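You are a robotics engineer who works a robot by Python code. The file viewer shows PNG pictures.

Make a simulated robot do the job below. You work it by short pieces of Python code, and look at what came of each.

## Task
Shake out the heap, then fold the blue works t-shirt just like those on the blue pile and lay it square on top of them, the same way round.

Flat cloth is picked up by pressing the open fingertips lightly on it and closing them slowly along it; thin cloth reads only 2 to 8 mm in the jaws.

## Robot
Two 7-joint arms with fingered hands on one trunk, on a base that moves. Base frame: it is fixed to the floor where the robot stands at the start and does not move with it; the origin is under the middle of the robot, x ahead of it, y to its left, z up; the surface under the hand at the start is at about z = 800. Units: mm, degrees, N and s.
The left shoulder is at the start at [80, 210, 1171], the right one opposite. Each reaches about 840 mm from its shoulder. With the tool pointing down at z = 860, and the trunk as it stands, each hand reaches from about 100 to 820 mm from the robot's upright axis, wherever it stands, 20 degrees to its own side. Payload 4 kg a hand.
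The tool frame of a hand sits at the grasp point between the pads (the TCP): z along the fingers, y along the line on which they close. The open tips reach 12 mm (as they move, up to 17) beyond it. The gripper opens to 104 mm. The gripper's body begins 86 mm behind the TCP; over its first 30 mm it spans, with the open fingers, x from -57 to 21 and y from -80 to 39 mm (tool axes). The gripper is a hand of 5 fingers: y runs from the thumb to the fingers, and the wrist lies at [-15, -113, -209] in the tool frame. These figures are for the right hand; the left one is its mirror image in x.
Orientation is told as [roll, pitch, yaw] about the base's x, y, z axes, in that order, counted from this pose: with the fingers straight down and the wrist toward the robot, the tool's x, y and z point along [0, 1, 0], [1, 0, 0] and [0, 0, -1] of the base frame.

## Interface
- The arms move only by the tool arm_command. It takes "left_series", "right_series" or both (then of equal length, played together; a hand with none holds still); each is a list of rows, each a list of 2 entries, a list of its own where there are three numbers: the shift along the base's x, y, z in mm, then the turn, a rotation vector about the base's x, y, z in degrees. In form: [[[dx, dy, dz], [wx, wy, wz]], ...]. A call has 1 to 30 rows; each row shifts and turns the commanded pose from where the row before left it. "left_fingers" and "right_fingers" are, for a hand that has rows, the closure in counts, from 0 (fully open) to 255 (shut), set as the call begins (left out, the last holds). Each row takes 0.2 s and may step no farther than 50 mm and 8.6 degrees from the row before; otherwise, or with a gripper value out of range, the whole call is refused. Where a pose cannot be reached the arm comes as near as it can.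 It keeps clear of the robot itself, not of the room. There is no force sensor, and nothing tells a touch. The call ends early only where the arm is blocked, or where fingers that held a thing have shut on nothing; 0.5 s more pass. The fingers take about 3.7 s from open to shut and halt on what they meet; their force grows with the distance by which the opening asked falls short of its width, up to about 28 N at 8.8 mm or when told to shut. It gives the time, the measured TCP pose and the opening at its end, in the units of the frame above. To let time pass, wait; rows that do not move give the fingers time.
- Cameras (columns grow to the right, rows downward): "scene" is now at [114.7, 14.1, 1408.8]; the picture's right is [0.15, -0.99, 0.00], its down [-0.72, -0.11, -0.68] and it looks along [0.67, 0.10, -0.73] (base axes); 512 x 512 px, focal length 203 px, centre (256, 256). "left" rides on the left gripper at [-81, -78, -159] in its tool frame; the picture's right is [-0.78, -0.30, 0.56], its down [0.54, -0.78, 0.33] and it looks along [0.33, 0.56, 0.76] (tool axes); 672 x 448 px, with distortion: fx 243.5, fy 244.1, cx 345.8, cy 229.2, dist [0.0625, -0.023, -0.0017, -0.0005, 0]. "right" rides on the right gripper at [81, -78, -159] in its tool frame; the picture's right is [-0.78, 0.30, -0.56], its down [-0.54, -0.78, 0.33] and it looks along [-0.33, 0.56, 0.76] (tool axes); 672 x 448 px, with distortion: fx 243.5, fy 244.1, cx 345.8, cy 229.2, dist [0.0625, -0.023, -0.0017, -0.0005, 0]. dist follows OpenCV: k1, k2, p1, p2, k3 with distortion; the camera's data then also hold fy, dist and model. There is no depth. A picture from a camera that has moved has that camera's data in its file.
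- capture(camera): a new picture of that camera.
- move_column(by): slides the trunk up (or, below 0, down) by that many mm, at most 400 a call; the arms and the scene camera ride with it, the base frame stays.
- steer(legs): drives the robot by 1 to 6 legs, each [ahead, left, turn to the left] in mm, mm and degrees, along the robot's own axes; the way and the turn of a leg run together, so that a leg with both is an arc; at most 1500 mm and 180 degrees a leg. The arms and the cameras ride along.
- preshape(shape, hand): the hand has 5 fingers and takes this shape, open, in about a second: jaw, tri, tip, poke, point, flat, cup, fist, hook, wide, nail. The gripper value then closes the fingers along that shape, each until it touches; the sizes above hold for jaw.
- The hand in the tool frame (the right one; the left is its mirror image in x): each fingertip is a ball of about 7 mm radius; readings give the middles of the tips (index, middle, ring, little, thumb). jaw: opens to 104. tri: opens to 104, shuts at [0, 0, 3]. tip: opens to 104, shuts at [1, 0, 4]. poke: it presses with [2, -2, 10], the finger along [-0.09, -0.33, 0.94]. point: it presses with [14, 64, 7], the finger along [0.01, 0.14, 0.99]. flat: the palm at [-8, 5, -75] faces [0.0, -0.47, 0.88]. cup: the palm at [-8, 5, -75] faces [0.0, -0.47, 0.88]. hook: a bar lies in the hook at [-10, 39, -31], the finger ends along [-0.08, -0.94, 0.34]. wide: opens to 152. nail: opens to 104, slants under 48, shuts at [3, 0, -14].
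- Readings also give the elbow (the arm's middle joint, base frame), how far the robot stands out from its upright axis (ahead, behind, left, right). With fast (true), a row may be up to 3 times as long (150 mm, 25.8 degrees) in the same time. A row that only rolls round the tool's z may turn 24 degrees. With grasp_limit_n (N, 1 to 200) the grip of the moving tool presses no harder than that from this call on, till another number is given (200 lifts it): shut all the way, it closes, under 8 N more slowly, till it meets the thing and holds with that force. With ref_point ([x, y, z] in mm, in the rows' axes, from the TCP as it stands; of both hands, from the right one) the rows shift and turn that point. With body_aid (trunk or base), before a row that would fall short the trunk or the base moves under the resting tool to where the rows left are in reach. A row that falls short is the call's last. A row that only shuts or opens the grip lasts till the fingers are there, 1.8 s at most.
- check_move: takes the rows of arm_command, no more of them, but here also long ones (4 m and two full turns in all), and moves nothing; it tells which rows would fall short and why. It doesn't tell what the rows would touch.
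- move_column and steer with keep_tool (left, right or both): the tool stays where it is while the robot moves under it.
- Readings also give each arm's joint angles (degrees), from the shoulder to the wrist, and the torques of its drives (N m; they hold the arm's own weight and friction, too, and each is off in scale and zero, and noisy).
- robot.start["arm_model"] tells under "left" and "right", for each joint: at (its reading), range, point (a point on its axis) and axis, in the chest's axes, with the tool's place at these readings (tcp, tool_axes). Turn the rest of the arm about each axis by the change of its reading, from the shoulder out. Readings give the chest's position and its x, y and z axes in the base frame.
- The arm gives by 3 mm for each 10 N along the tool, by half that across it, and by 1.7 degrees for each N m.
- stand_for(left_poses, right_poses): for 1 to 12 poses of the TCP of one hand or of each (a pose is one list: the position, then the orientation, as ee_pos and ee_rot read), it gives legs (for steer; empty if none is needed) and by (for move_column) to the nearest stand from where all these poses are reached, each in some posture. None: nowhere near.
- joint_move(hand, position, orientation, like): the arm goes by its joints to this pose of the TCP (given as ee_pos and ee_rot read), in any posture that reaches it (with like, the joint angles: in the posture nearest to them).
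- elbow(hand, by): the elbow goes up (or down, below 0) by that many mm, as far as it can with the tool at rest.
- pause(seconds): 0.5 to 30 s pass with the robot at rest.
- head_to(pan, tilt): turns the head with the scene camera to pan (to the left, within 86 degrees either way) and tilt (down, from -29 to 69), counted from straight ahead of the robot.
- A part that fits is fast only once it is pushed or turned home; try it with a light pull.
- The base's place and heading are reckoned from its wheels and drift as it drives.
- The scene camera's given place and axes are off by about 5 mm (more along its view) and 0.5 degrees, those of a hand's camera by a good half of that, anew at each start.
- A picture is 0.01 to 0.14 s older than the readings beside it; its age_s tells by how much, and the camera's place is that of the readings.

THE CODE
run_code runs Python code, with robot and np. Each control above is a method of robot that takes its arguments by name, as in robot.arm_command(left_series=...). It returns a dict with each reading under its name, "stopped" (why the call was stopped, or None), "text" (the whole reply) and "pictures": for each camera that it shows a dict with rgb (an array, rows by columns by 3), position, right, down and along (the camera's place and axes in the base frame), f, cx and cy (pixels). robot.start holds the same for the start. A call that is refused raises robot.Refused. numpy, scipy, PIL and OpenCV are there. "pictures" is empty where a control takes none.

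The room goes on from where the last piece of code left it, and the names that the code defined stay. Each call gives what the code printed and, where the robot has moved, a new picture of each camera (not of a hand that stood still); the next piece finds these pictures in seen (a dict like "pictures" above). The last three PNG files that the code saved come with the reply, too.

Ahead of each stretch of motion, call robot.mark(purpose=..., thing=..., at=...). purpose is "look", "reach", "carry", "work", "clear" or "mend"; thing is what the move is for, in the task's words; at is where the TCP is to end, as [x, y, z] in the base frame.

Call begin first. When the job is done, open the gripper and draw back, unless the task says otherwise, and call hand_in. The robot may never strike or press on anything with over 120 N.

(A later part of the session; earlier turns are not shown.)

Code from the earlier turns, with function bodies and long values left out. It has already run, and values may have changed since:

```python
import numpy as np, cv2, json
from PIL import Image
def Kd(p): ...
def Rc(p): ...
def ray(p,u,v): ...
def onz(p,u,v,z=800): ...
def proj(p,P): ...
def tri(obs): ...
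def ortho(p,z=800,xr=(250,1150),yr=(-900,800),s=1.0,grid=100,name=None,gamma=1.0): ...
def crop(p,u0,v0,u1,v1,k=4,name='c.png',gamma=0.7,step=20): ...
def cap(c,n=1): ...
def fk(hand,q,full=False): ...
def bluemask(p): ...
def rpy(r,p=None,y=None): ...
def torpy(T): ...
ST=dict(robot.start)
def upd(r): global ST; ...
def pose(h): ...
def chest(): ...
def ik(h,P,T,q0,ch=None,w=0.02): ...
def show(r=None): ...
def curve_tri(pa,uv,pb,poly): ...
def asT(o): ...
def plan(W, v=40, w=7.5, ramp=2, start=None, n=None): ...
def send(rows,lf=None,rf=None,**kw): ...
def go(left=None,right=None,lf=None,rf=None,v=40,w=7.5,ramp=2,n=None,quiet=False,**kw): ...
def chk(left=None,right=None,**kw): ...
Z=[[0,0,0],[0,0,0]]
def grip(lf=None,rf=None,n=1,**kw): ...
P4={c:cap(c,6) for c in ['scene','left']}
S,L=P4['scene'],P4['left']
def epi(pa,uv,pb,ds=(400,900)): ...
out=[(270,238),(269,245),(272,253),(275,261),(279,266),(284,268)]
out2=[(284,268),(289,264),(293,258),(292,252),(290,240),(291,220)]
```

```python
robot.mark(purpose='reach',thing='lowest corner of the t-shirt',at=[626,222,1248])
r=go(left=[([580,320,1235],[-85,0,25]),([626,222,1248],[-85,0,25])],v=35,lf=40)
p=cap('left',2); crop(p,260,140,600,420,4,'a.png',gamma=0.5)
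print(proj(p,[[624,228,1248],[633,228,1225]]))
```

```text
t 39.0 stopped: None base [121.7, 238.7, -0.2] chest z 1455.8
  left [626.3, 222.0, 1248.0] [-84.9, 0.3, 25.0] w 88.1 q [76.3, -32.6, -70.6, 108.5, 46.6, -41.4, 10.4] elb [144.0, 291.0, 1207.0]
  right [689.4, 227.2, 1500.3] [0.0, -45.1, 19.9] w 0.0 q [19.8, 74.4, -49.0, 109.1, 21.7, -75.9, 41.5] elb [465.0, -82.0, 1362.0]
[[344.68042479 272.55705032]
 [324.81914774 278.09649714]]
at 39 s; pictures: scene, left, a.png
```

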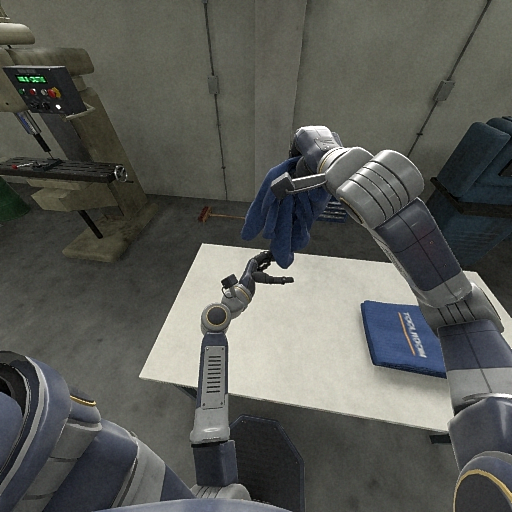

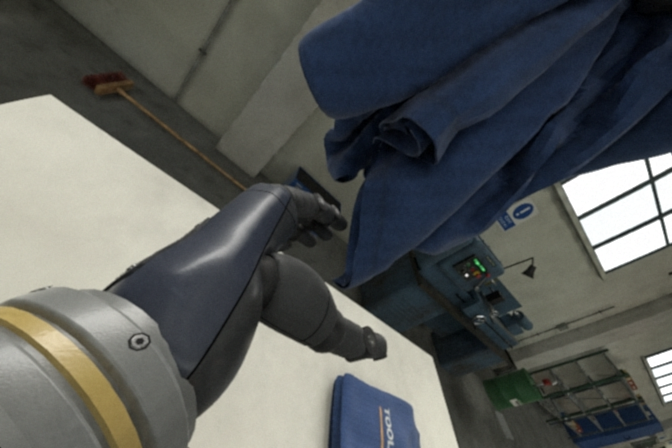

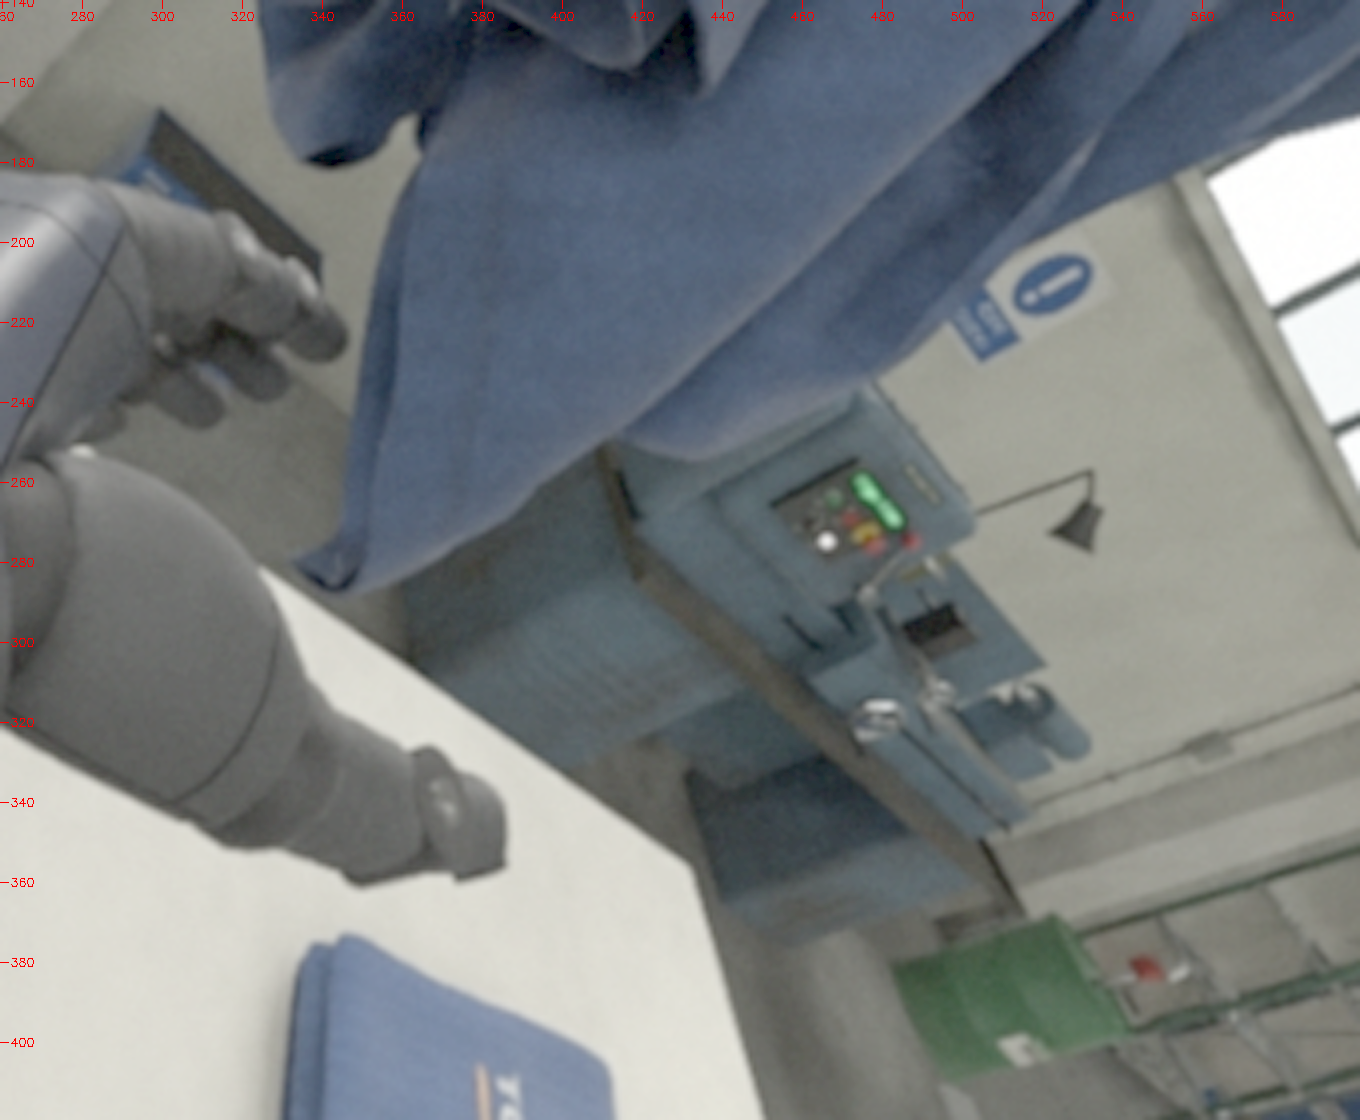

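```python
print(tri([(L,480,354),(p,333,281)]))
print(tri([(L,480,354),(p,333,281),(S,284,267)]))
print(tri([(L,503,365),(p,348,287)]))
print(tri([(L,538,318),(p,381,220)]))
print(proj(p,[pose('left')[0]]))
e2=[(348,286),(352,270),(356,245),(358,220),(361,195),(367,178)]
for uv in [(512,358),(517,340),(518,315),(517,290)]: print(uv,curve_tri(L,uv,p,e2))
e3=[(348,287),(365,280),(385,270),(410,250),(440,230),(470,200)]
for uv in [(520,360),(540,352),(560,342),(580,332)]: print(uv,curve_tri(L,uv,p,e3))
```

```text
(array([ 642.59392009,  213.70139878, 1219.86099401]), [array([-0. ,  0.1]), array([ 0.1, -0.2])])
(array([ 635.05735181,  223.54898125, 1225.64682002]), [array([1.9, 1. ]), array([-3.7, -2.5]), array([0.7, 0.2])])
(array([ 619.70052827,  218.07837851, 1242.31155952]), [array([-0.1,  0.2]), array([ 0.1, -0.3])])
(array([ 639.79420472,  239.14201318, 1299.48219099]), [array([-3.7,  3.9]), array([ 5. , -6.4])])
[[349.93766582 274.32823005]]
(512, 358) (np.float64(0.0), array([ 616.,  232., 1259.]), array([352., 270.]))
(517, 340) (np.float64(0.3), array([ 624.,  245., 1276.]), array([356., 240.]))
(518, 315) (np.float64(0.0), array([ 641.,  259., 1293.]), array([360., 201.]))
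(517, 290) (np.float64(5.7), array([ 668.,  258., 1303.]), array([367., 178.]))
(520, 360) (np.float64(0.2), array([ 623.,  211., 1260.]), array([371., 277.]))
(540, 352) (np.float64(0.3), array([ 625.,  209., 1283.]), array([395., 262.]))
(560, 342) (np.float64(0.3), array([ 629.,  209., 1305.]), array([420., 243.]))
(580, 332) (np.float64(0.1), array([ 632.,  209., 1327.]), array([446., 224.]))
at 39 s; pictures: none, as the robot has not moved
```

```python
r=go(left=[([632,214,1252],[-85,0,25])],v=4,lf=255,ramp=0,quiet=True)
r=grip(lf=255,n=2); show(r); print(r['left_fingertips'])
```

```text
t 41.4 stopped: None base [121.7, 238.7, -0.2] chest z 1455.8
  left [631.7, 214.5, 1251.4] [-85.0, -0.2, 25.0] w 30.6 q [78.1, -32.9, -73.4, 107.5, 45.5, -40.4, 10.5] elb [149.0, 289.0, 1207.0]
  right [689.3, 227.3, 1500.3] [0.0, -45.1, 19.9] w 0.0 q [19.8, 74.4, -49.0, 109.1, 21.7, -75.9, 41.6] elb [465.0, -82.0, 1362.0]
[[-5.3, 20.3, 3.8], [10.7, 20.5, 3.9], [27.9, 19.8, -0.1], [42.3, 21.0, -12.3], [-0.2, -26.2, 3.1]]
at 42 s; pictures: scene, left
```

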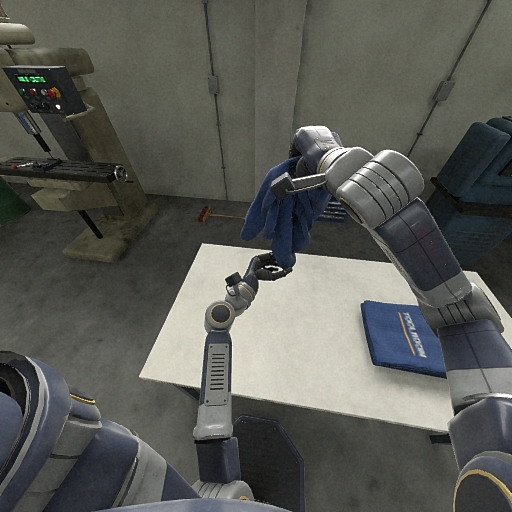

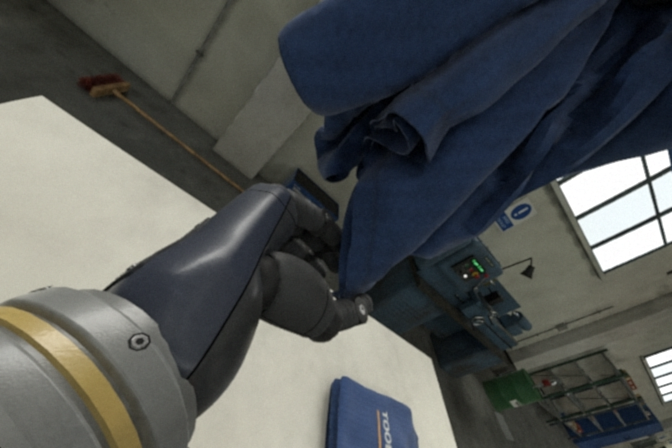

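```python
r=grip(lf=255,n=8); show(r); print(r['left_fingertips'])
p=cap('left',2); crop(p,260,160,460,360,5,'a.png',gamma=0.5)
```

```text
t 45.5 stopped: None base [121.7, 238.7, -0.2] chest z 1455.8
  left [631.7, 214.5, 1251.4] [-85.0, -0.2, 25.0] w 0.0 q [78.1, -32.9, -73.4, 107.5, 45.5, -40.4, 10.5] elb [149.0, 289.0, 1207.0]
  right [689.3, 227.2, 1500.3] [0.0, -45.1, 19.9] w 0.0 q [19.8, 74.4, -49.0, 109.1, 21.7, -75.9, 41.6] elb [465.0, -82.0, 1362.0]
[[-5.9, 3.2, 4.2], [5.7, 4.1, 4.7], [26.9, -0.3, 1.0], [42.7, 1.3, -12.0], [-2.2, -9.1, 4.1]]
at 46 s; pictures: scene, left, a.png
```

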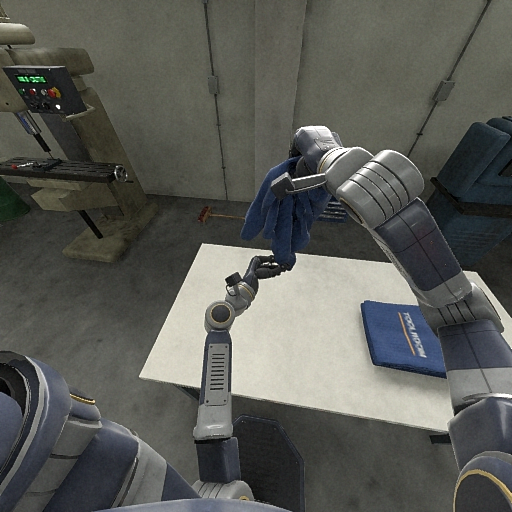

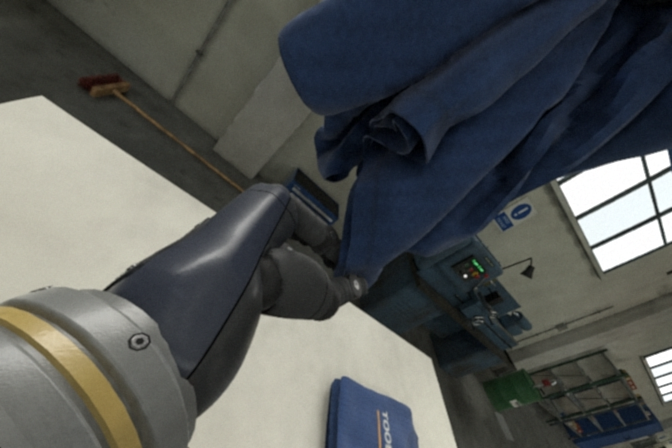

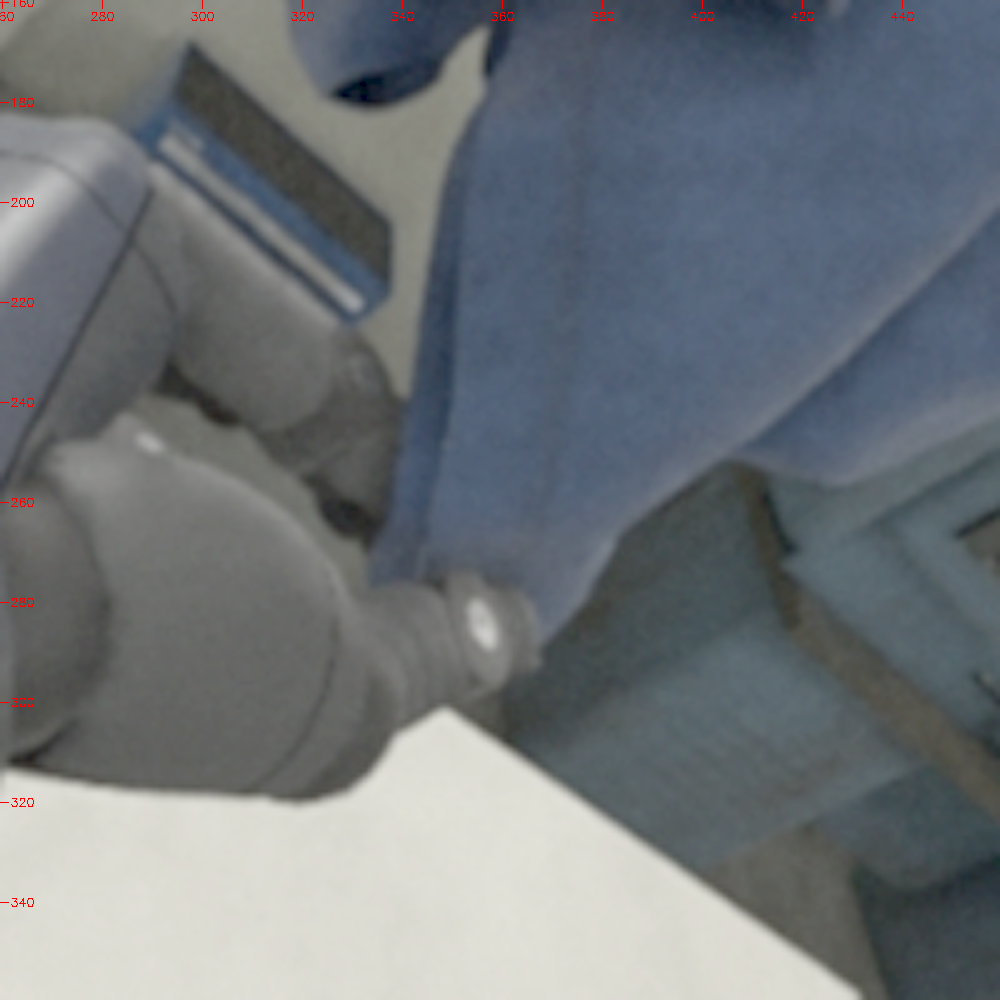

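```python
qL=ST['left_joint angles']; qR=ST['right_joint angles']
for P,o in [([660,380,1330],[-70,0,25]),([700,380,1560],[-45,-25,10]),([700,330,1750],[-45,-40,10]),([700,330,1750],[-60,-20,30])]:
    q,e,el=ik('left',P,rpy(o),qL); qL=q; print(P,o,q,e,el, rpy(o)[:,2].round(2))
for P,o in [([700,200,1480],[0,-35,20]),([700,140,1420],[0,-15,15])]:
    q,e,el=ik('right',P,rpy(o),qR); qR=q; print(P,o,q,e,el)
chk(left=[([660,380,1330],[-70,0,25]),([700,380,1560],[-45,-25,10])],right=[([700,200,1480],[0,-35,20]),([700,140,1420],[0,-15,15])])
```

```text
[660, 380, 1330] [-70, 0, 25] [ 56.5  26.3 -50.6 115.5  46.7 -57.9  61.7] 0.0 [ 256.  557. 1182.] [ 0.4  -0.85 -0.34]
[700, 380, 1560] [-45, -25, 10] [ 41.7  80.6 -35.9  97.6  61.7 -71.9  55.1] 0.0 [ 413.  651. 1392.] [ 0.42 -0.64 -0.64]
[700, 330, 1750] [-45, -40, 10] [ 31.1 106.8 -31.5  77.9  60.2 -68.9  53.2] 0.0 [ 447.  606. 1527.] [ 0.57 -0.62 -0.54]
[700, 330, 1750] [-60, -20, 30] [ 27.7 111.  -33.   77.1  52.5 -81.4  82.8] 0.0 [ 451.  589. 1548.] [ 0.58 -0.66 -0.47]
[700, 200, 1480] [0, -35, 20] [ 21.8  76.5 -46.2 103.4  33.  -79.8  35.2] 0.0 [ 465.  -94. 1372.]
[700, 140, 1420] [0, -15, 15] [ 25.   77.8 -45.2  95.5  43.8 -92.6  30.4] 0.0 [ 460. -109. 1378.]
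every row is in reach
left fingertips at the last pose, as now bent (base frame): [[704.0, 373.0, 1563.0], [707.0, 381.0, 1555.0], [705.0, 399.0, 1543.0], [703.0, 420.0, 1541.0], [693.0, 374.0, 1556.0]]
right fingertips at the last pose, as now bent (base frame): [[705.0, 149.0, 1416.0], [707.0, 133.0, 1416.0], [707.0, 116.0, 1420.0], [710.0, 101.0, 1432.0], [685.0, 140.0, 1413.0]]
at 46 s; pictures: scene
```

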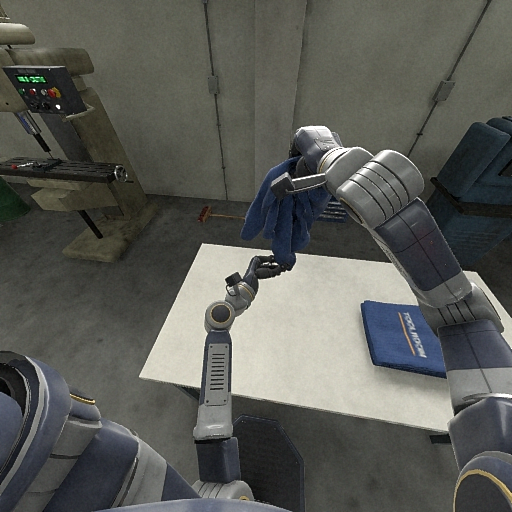

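```python
robot.mark(purpose='work',thing='shake out the t-shirt',at=[700,330,1760])
r=go(left=[([650,350,1290],[-75,0,25]),([700,370,1560],[-45,-25,10])],right=[([700,150,1460],[0,-30,18]),([700,150,1420],[0,-15,15])],v=40)
Image.fromarray(cap('scene')['rgb']).resize((1024,1024),Image.LANCZOS).save('a.png')
r=grip(rf=0,n=8); show(r)
```

```text
t 49.2 stopped: None base [121.7, 238.7, -0.2] chest z 1455.5
  left [700.2, 368.2, 1560.1] [-44.9, -24.9, 9.7] w 0.0 q [45.7, 86.1, -43.2, 98.5, 65.2, -66.1, 60.8] elb [400.0, 672.0, 1420.0]
  right [699.4, 152.7, 1421.0] [0.2, -15.2, 14.8] w 0.0 q [24.5, 78.9, -46.4, 96.2, 44.1, -92.6, 32.9] elb [462.0, -105.0, 1384.0]
t 53.3 stopped: None base [121.7, 238.7, -0.2] chest z 1455.5
  left [700.7, 370.5, 1559.9] [-45.2, -25.0, 10.0] w 0.0 q [46.0, 85.8, -43.1, 98.5, 65.2, -66.0, 60.8] elb [399.0, 673.0, 1419.0]
  right [700.3, 151.4, 1419.8] [0.0, -15.1, 14.8] w 103.0 q [24.6, 78.8, -46.5, 96.1, 44.0, -92.6, 32.6] elb [461.0, -105.0, 1384.0]
at 54 s; pictures: scene, right, left, a.png
```

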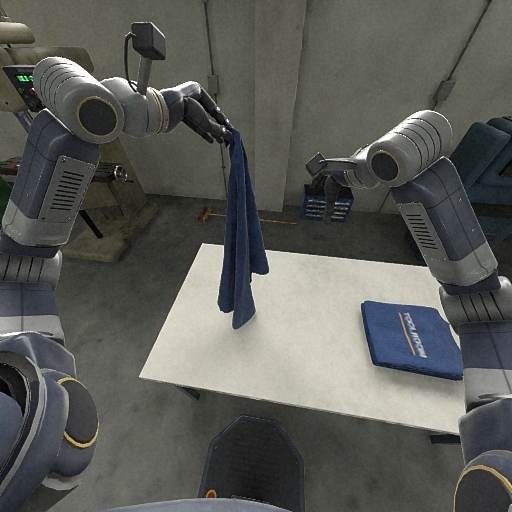

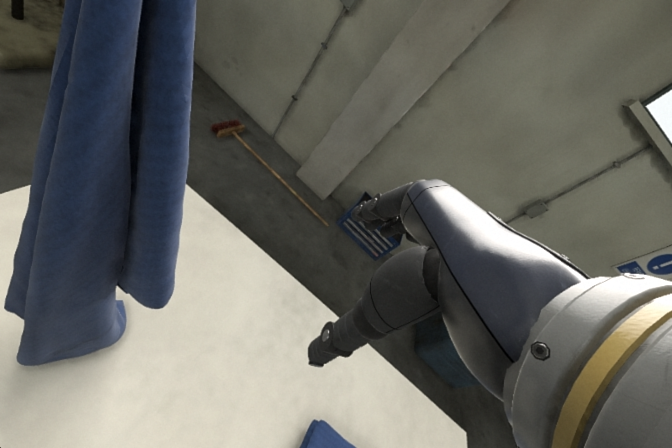

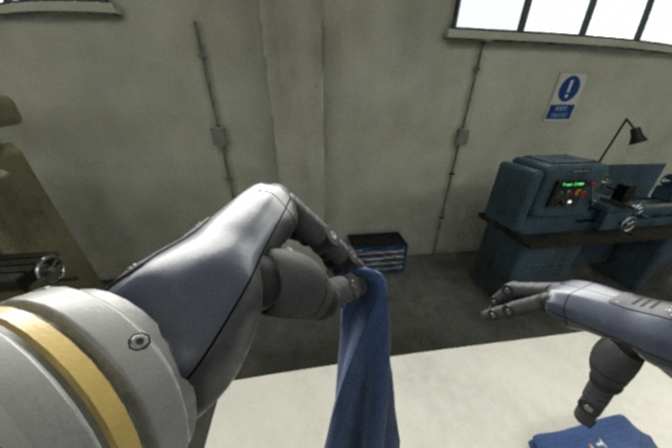

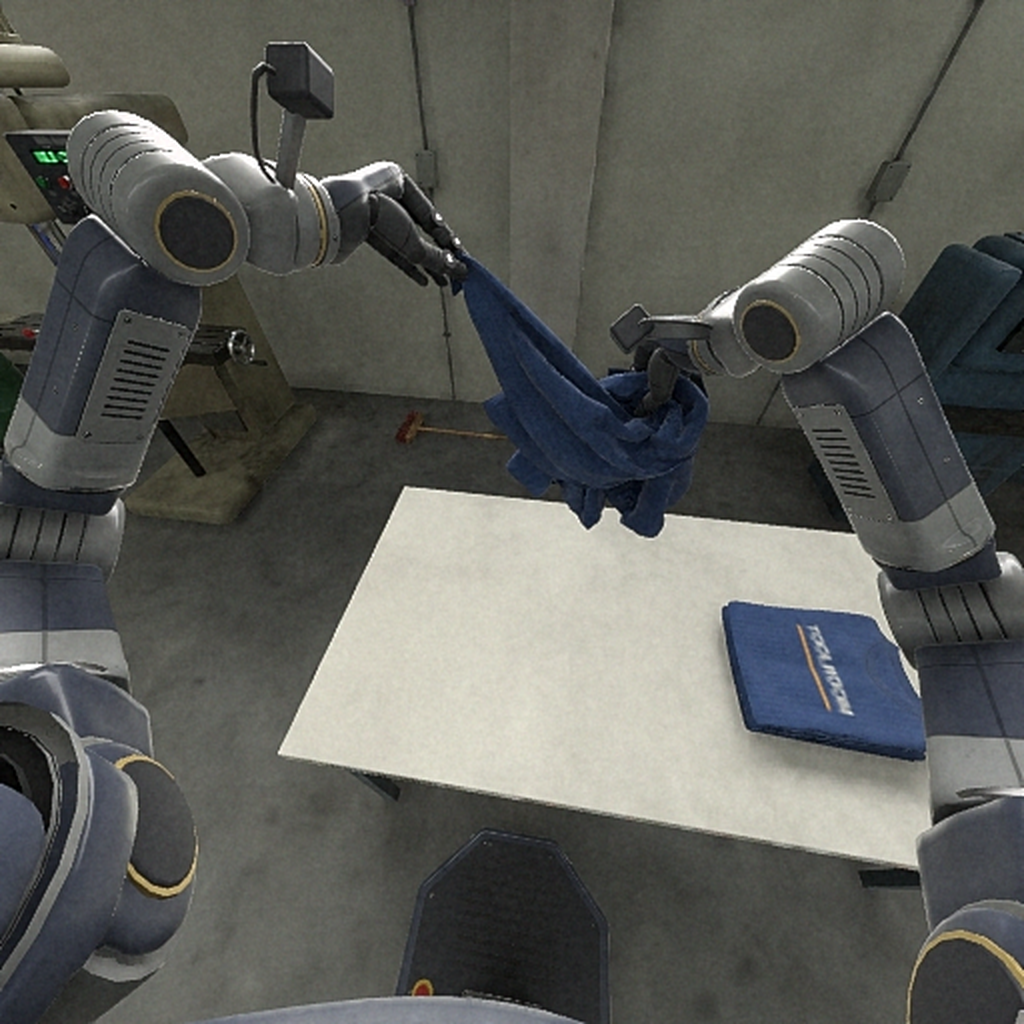

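```python
P5={c:cap(c,5) for c in ['scene','right']}
crop(P5['scene'],200,110,300,340,6,'c1.png',gamma=0.5,step=10)
crop(P5['right'],0,0,230,380,4,'c2.png',gamma=0.55)
S,R_=P5['scene'],P5['right']
print(tri([(S,265,274),(R_,160,308)]))
print(tri([(S,235,328),(R_,19,362)]))
print(tri([(S,223,312),(R_,6,308)]))
```

```text
(array([ 728.20157782,  280.33416277, 1058.05613297]), [array([2.1, 0.8]), array([-3.2, -4.5])])
(array([611.12235408, 400.3081028 , 784.42766857]), [array([0.9, 0.4]), array([-1.3, -2.1])])
(array([647.5489744 , 463.69205854, 857.95411761]), [array([-0.5, -0.3]), array([0.6, 1.3])])
at 59 s; pictures: c1.png, c2.png
```

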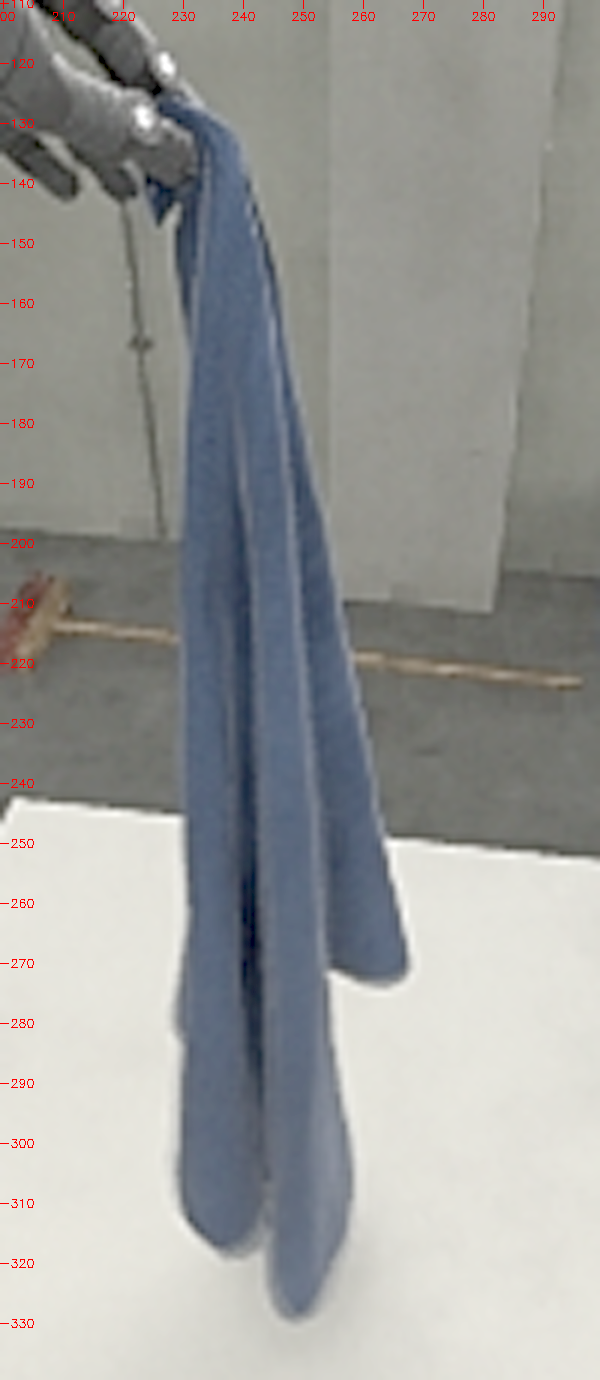

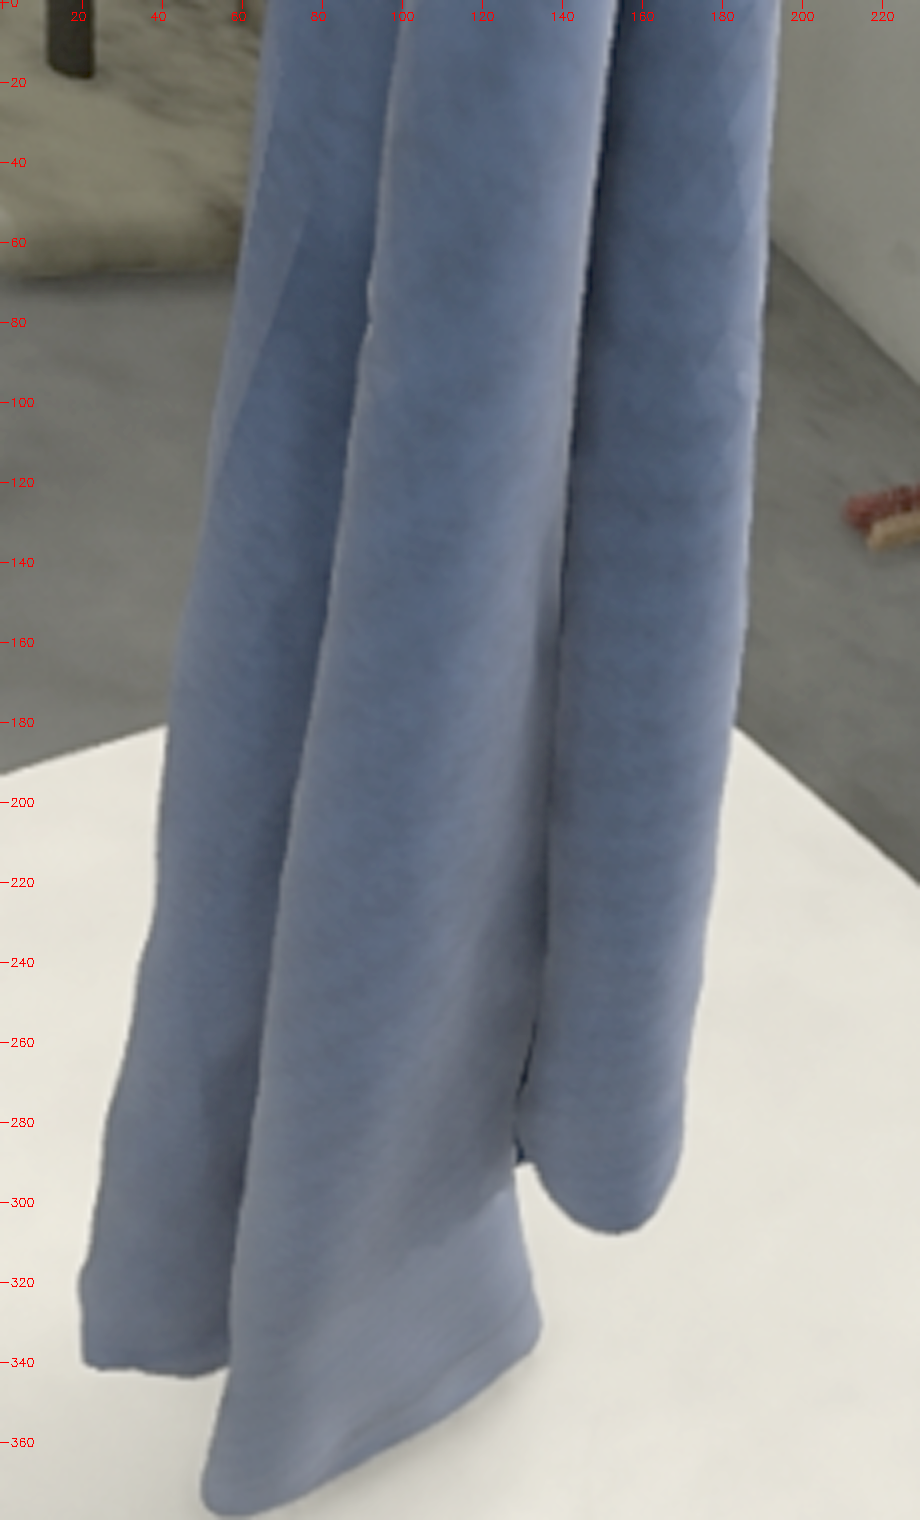

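```python
robot.mark(purpose='work',thing='shake out the t-shirt',at=[700,340,1740])
r=go(left=[([700,340,1740],[-45,-35,10])],right=[([640,40,1290],[30,-10,0])],v=40,quiet=True)
up=[[0,0,70],[0,0,0]]; dn=[[0,0,-70],[0,0,0]]
r=upd(robot.arm_command(left_series=[up,dn,up,dn,Z,Z],fast=True)); show(r); print(r['left_fingertips'])
r=upd(robot.pause(seconds=2))
P6={c:cap(c,3) for c in ['scene','right']}
crop(P6['scene'],190,40,310,330,5,'c1.png',gamma=0.5,step=10)
crop(P6['right'],0,0,440,448,3,'c2.png',gamma=0.55)
```

```text
t 63.5 stopped: None base [121.6, 238.7, -0.2] chest z 1456.5
  left [700.2, 339.0, 1799.9] [-45.1, -35.0, 10.1] w 0.0 q [11.8, 112.2, -10.0, 62.6, 40.8, -86.8, 39.6] elb [480.0, 511.0, 1552.0]
  right [639.6, 39.7, 1289.7] [30.0, -10.0, 0.1] w 103.0 q [53.3, 40.1, -41.9, 110.0, 53.5, -82.3, 23.5] elb [300.0, -125.0, 1218.0]
[[-5.9, 3.2, 4.2], [6.5, 3.4, 4.0], [27.5, 0.4, -0.2], [42.7, 1.3, -12.0], [-1.2, -7.9, 3.9]]
at 66 s; pictures: scene, right, left, c1.png, c2.png
```

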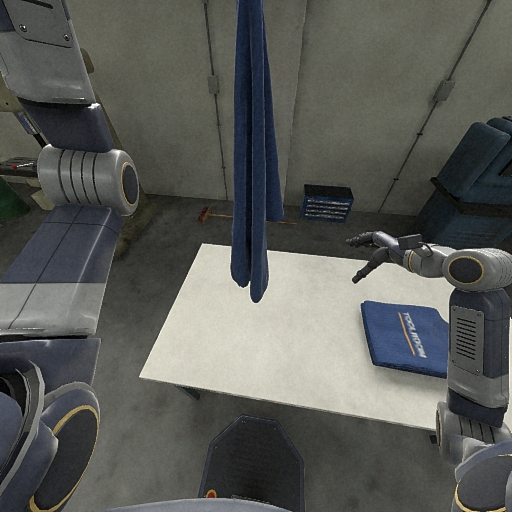

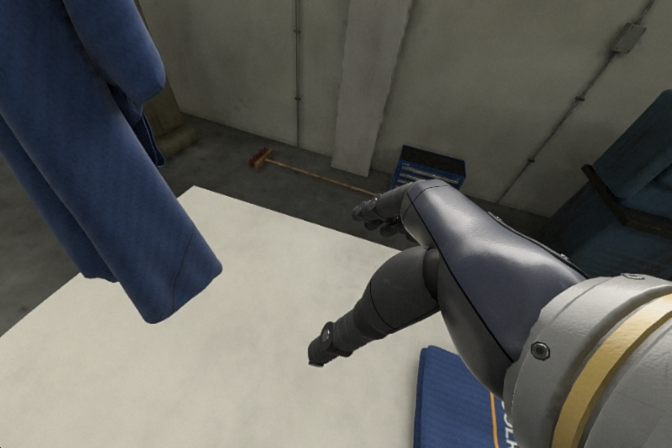

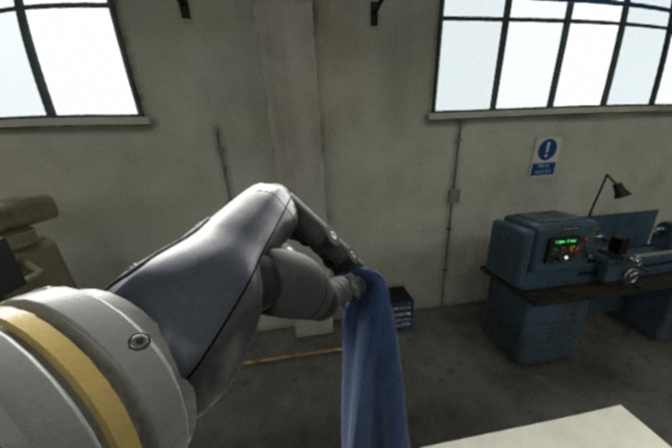

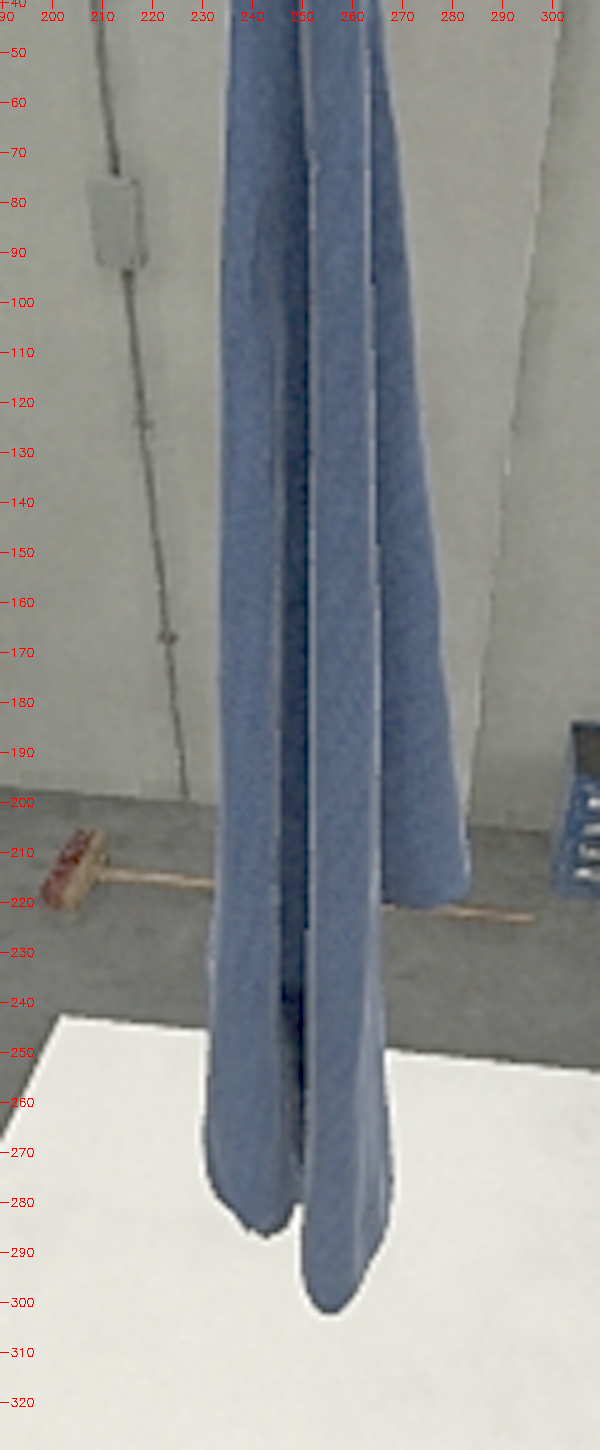

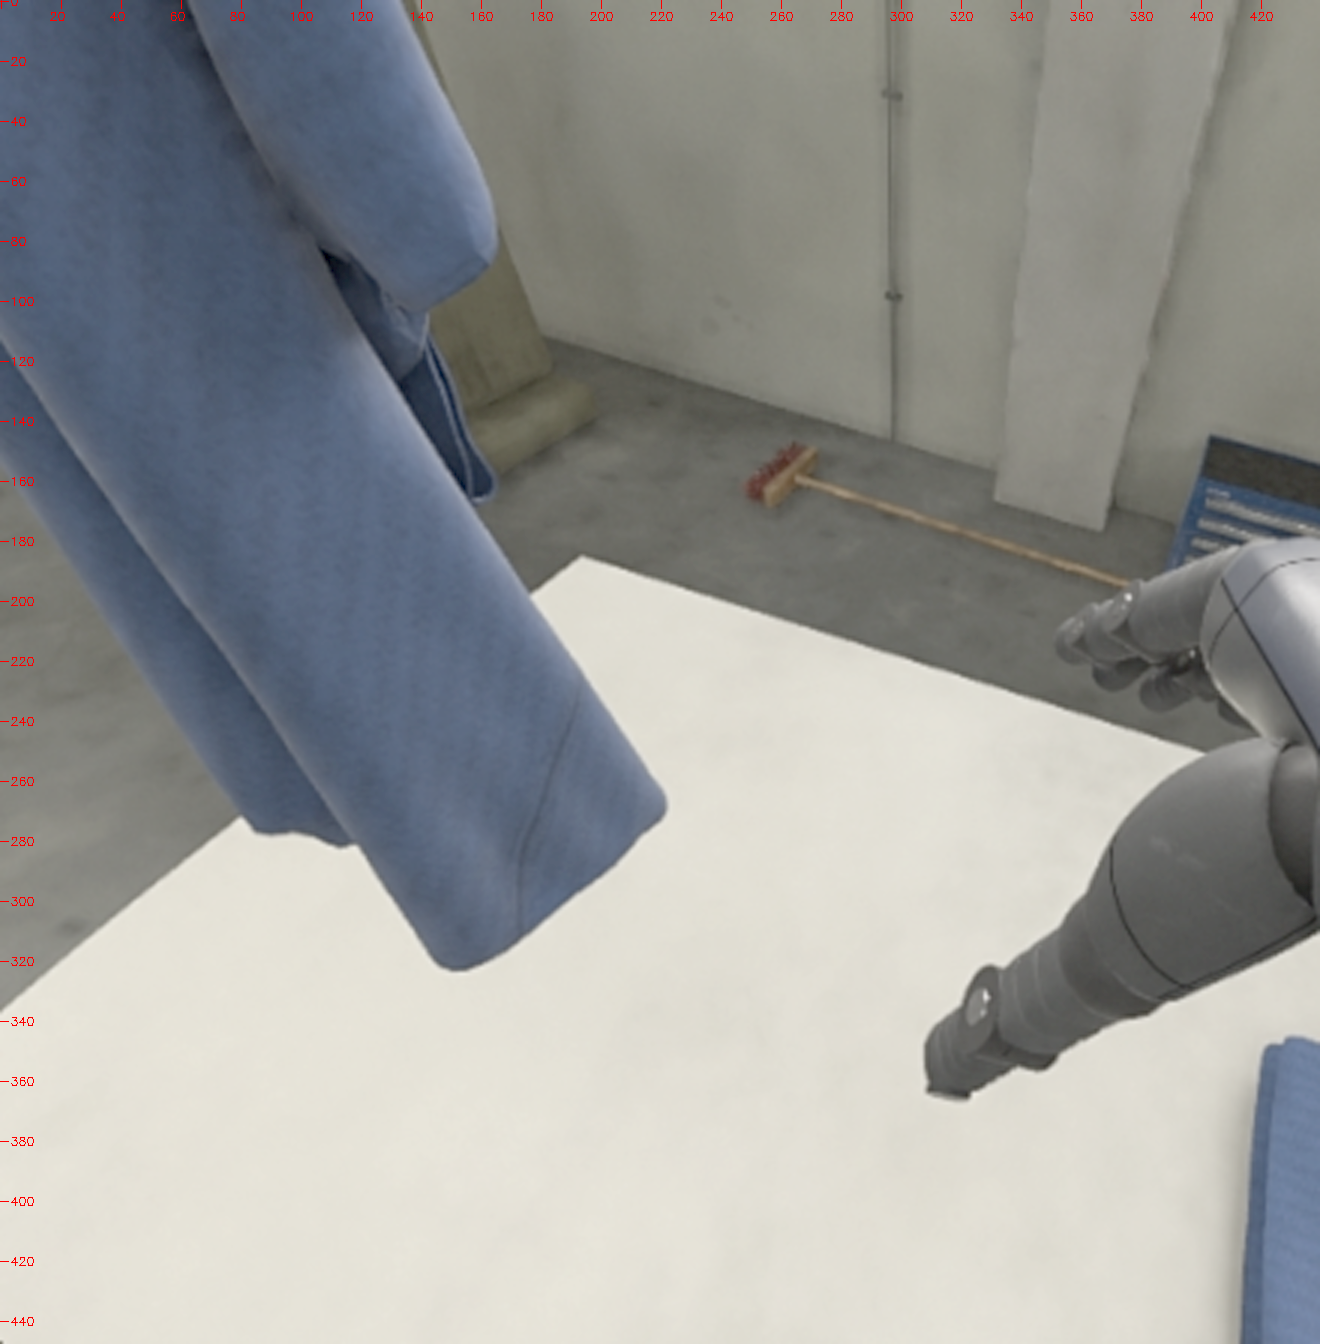

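```python
P6={c:cap(c,6) for c in ['scene','right']}
S,R_=P6['scene'],P6['right']
crop(R_,40,0,200,190,7,'c2.png',gamma=0.5,step=10)
for x in epi(R_,(162,165),S,(400,750)): print(x)
print()
for x in epi(R_,(164,80),S,(300,600)): print(x)
print(tri([(S,255,302),(R_,151,322)]),tri([(S,268,278),(R_,221,269)]),tri([(S,243,286),(R_,100,278)]))
Image.fromarray((255*(S['rgb'][0:320,200:310]/255.)**0.5).astype(np.uint8)).resize((440,1280),Image.LANCZOS).save('c1.png')
```

```text
([740.0, 303.0, 1246.0], [263.0, 237.0])
([766.0, 337.0, 1220.0], [254.0, 236.0])
([792.0, 371.0, 1194.0], [246.0, 236.0])
([818.0, 405.0, 1168.0], [239.0, 236.0])
([844.0, 439.0, 1143.0], [232.0, 235.0])
([870.0, 473.0, 1117.0], [226.0, 235.0])
([896.0, 507.0, 1091.0], [221.0, 235.0])

([727.0, 239.0, 1359.0], [286.0, 212.0])
([759.0, 274.0, 1343.0], [274.0, 209.0])
([792.0, 308.0, 1328.0], [264.0, 206.0])
([824.0, 343.0, 1312.0], [254.0, 204.0])
([856.0, 378.0, 1297.0], [246.0, 202.0])
([889.0, 413.0, 1281.0], [239.0, 200.0])
(array([ 622.31512791,  311.94280781, 1024.94331335]), [array([-0. , -0.1]), array([0. , 0.4])]) (array([ 740.64298334,  276.35405992, 1024.90728581]), [array([-0.1, -0.4]), array([0. , 0.8])]) (array([ 630.03588672,  354.99981809, 1112.02165225]), [array([-0.2, -0.7]), array([-0.1,  1.9])])
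at 66 s; pictures: c2.png, c1.png
```

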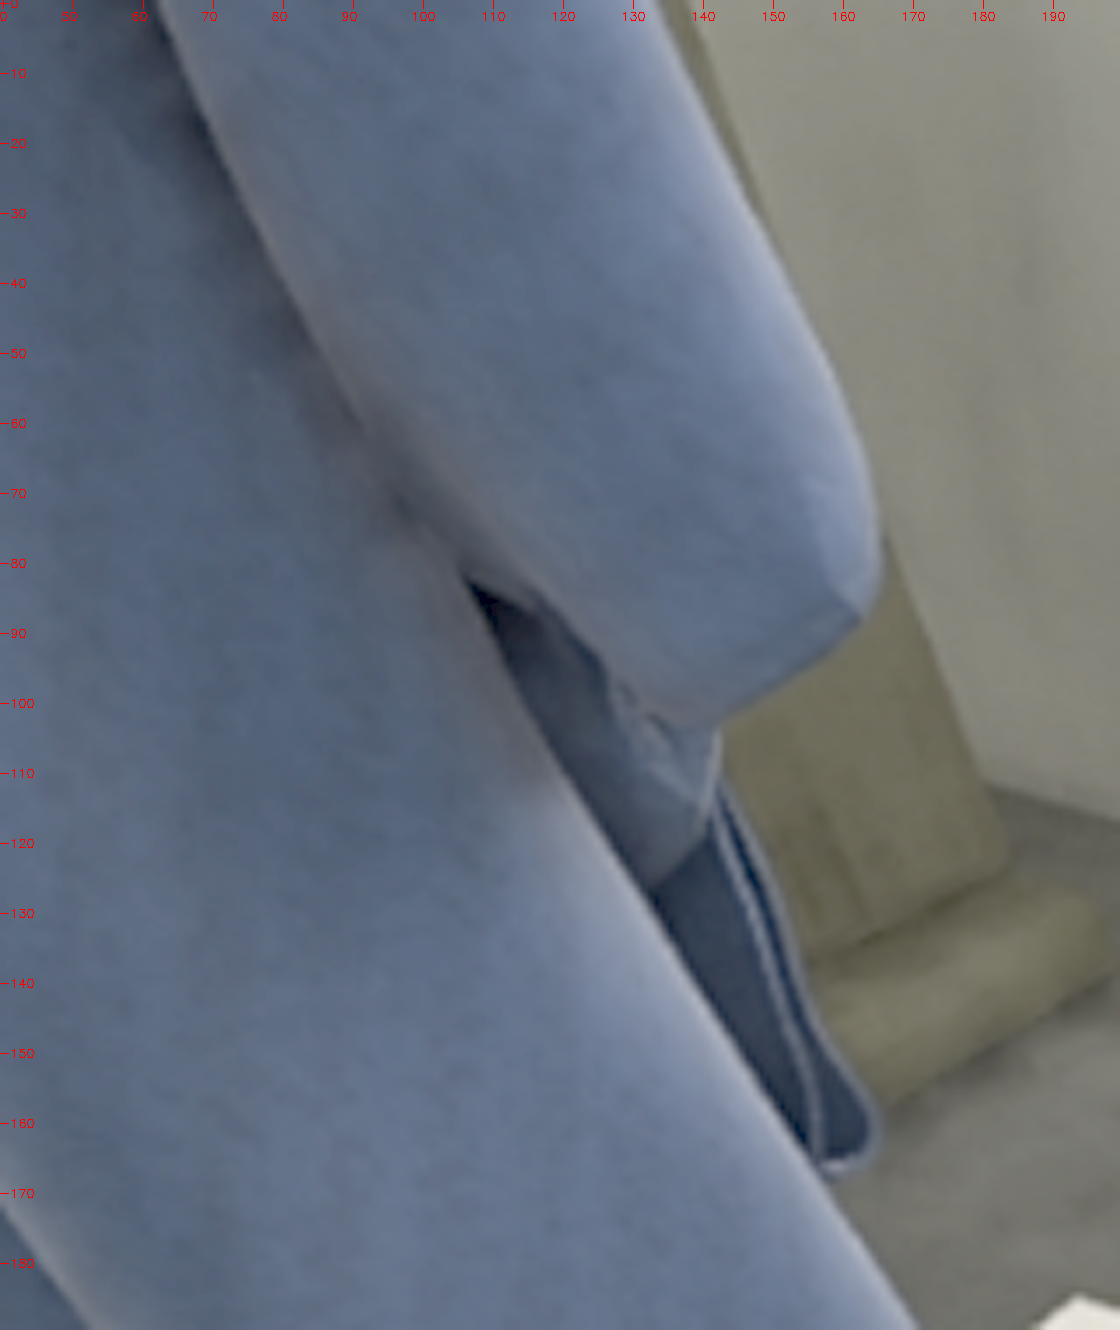

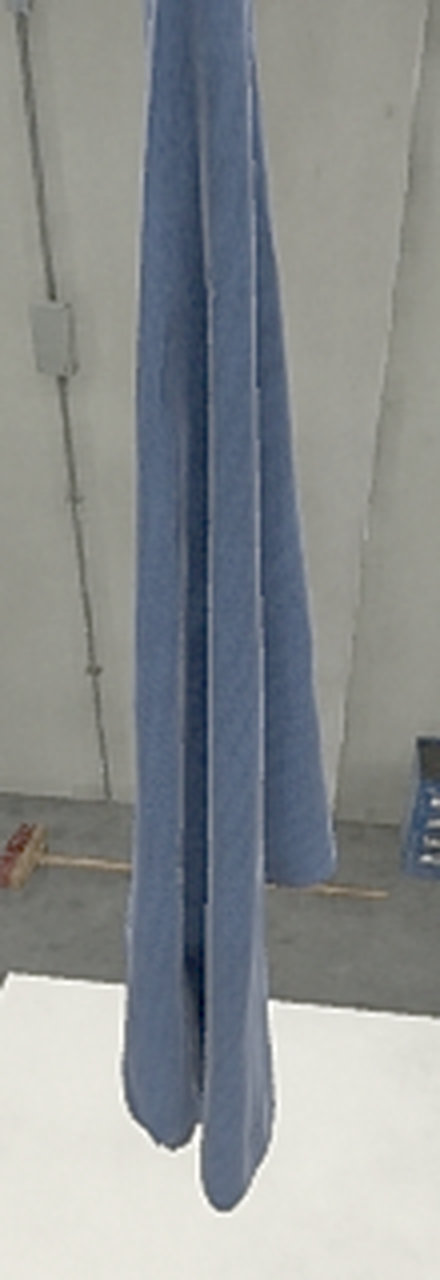

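```python
qL=ST['left_joint angles']; qR=ST['right_joint angles']
for P,o in [([660,330,1700],[-45,-35,-30]),([620,330,1700],[-45,-35,-50]),([600,330,1680],[-50,-25,-60])]:
    q,e,el=ik('left',P,rpy(o),qL); print(P,o,q,e,el, rpy(o)[:,2].round(2))
for P,o in [([640,90,1230],[70,0,10]),([640,90,1230],[80,0,20]),([680,100,1230],[70,0,30])]:
    q,e,el=ik('right',P,rpy(o),qR); print(P,o,q,e,el,(rpy(o)@[-0.33,0.56,0.76]).round(2),(P+rpy(o)@[81,-78,-159]).round())
chk(left=[([620,330,1700],[-45,-35,-50])],right=[([640,90,1230],[70,0,20])])
```

```text
[660, 330, 1700] [-45, -35, -30] [ 10.1  95.6   8.5  61.3  69.1 -97.3  11.1] 0.0 [ 500.  496. 1467.] [-0.   -0.82 -0.58]
[620, 330, 1700] [-45, -35, -50] [   7.5  100.    15.9   48.7   77.5 -108.7    2.6] 0.0 [ 500.  481. 1490.] [-0.28 -0.77 -0.58]
[600, 330, 1680] [-50, -25, -60] [  12.3  102.7    0.3   36.6   97.9 -113.     3.9] 0.0 [ 493.  510. 1503.] [-0.53 -0.62 -0.58]
[640, 90, 1230] [70, 0, 10] [ 46.7  29.1 -33.7  82.   85.9 -78.9   8.2] 0.0 [ 285.  -76. 1186.] [ 0.45  0.69 -0.57] [ 584.  -43. 1360.]
[640, 90, 1230] [80, 0, 20] [ 39.4  34.3 -27.8  65.8  96.9 -87.6   1. ] 0.0 [ 317.  -78. 1198.] [ 0.29  0.84 -0.46] [ 615.  -71. 1337.]
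[680, 100, 1230] [70, 0, 30] [ 28.5  49.3 -24.5  48.   92.6 -92.9  -8.7] 0.0 [ 389.  -83. 1246.] [ 0.18  0.8  -0.57] [ 673.  -44. 1360.]
every row is in reach
left fingertips at the last pose, as now bent (base frame): [[615.0, 324.0, 1703.0], [625.0, 326.0, 1696.0], [641.0, 334.0, 1685.0], [658.0, 344.0, 1683.0], [614.0, 332.0, 1694.0]]
right fingertips at the last pose, as now bent (base frame): [[693.0, 115.0, 1235.0], [695.0, 111.0, 1219.0], [698.0, 102.0, 1205.0], [705.0, 80.0, 1197.0], [583.0, 72.0, 1230.0]]
at 66 s; pictures: scene
```

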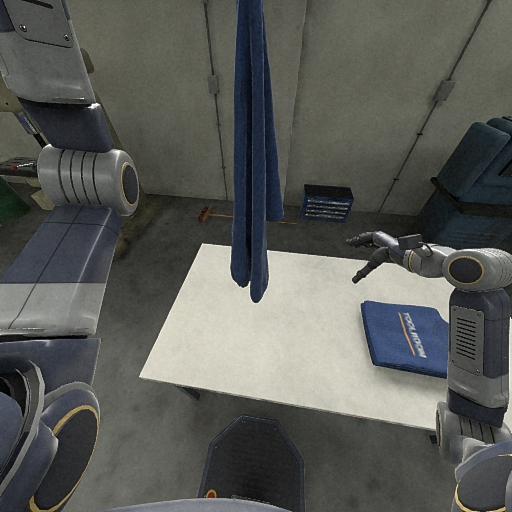

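```python
robot.mark(purpose='reach',thing='second hem corner of the t-shirt',at=[610,240,1250])
r=go(left=[([620,330,1700],[-45,-35,-50])],right=[([600,80,1220],[80,0,10])],v=30,w=5)
r=upd(robot.pause(seconds=1.5))
P7={c:cap(c,4) for c in ['scene','right']}
crop(P7['scene'],190,40,330,350,4,'c1.png',gamma=0.5,step=10)
crop(P7['right'],0,0,440,448,3,'c2.png',gamma=0.55)
```

```text
t 69.1 stopped: None base [121.7, 238.7, -0.2] chest z 1456.5
  left [619.2, 330.5, 1700.2] [-44.9, -35.2, -49.9] w 0.0 q [8.6, 99.4, 13.1, 50.1, 80.7, -107.3, 3.8] elb [498.0, 489.0, 1486.0]
  right [599.8, 80.5, 1219.4] [79.9, -0.2, 10.2] w 103.0 q [53.7, 20.4, -33.5, 83.2, 92.1, -84.2, 4.8] elb [246.0, -49.0, 1170.0]
at 72 s; pictures: scene, right, left, c1.png, c2.png
```

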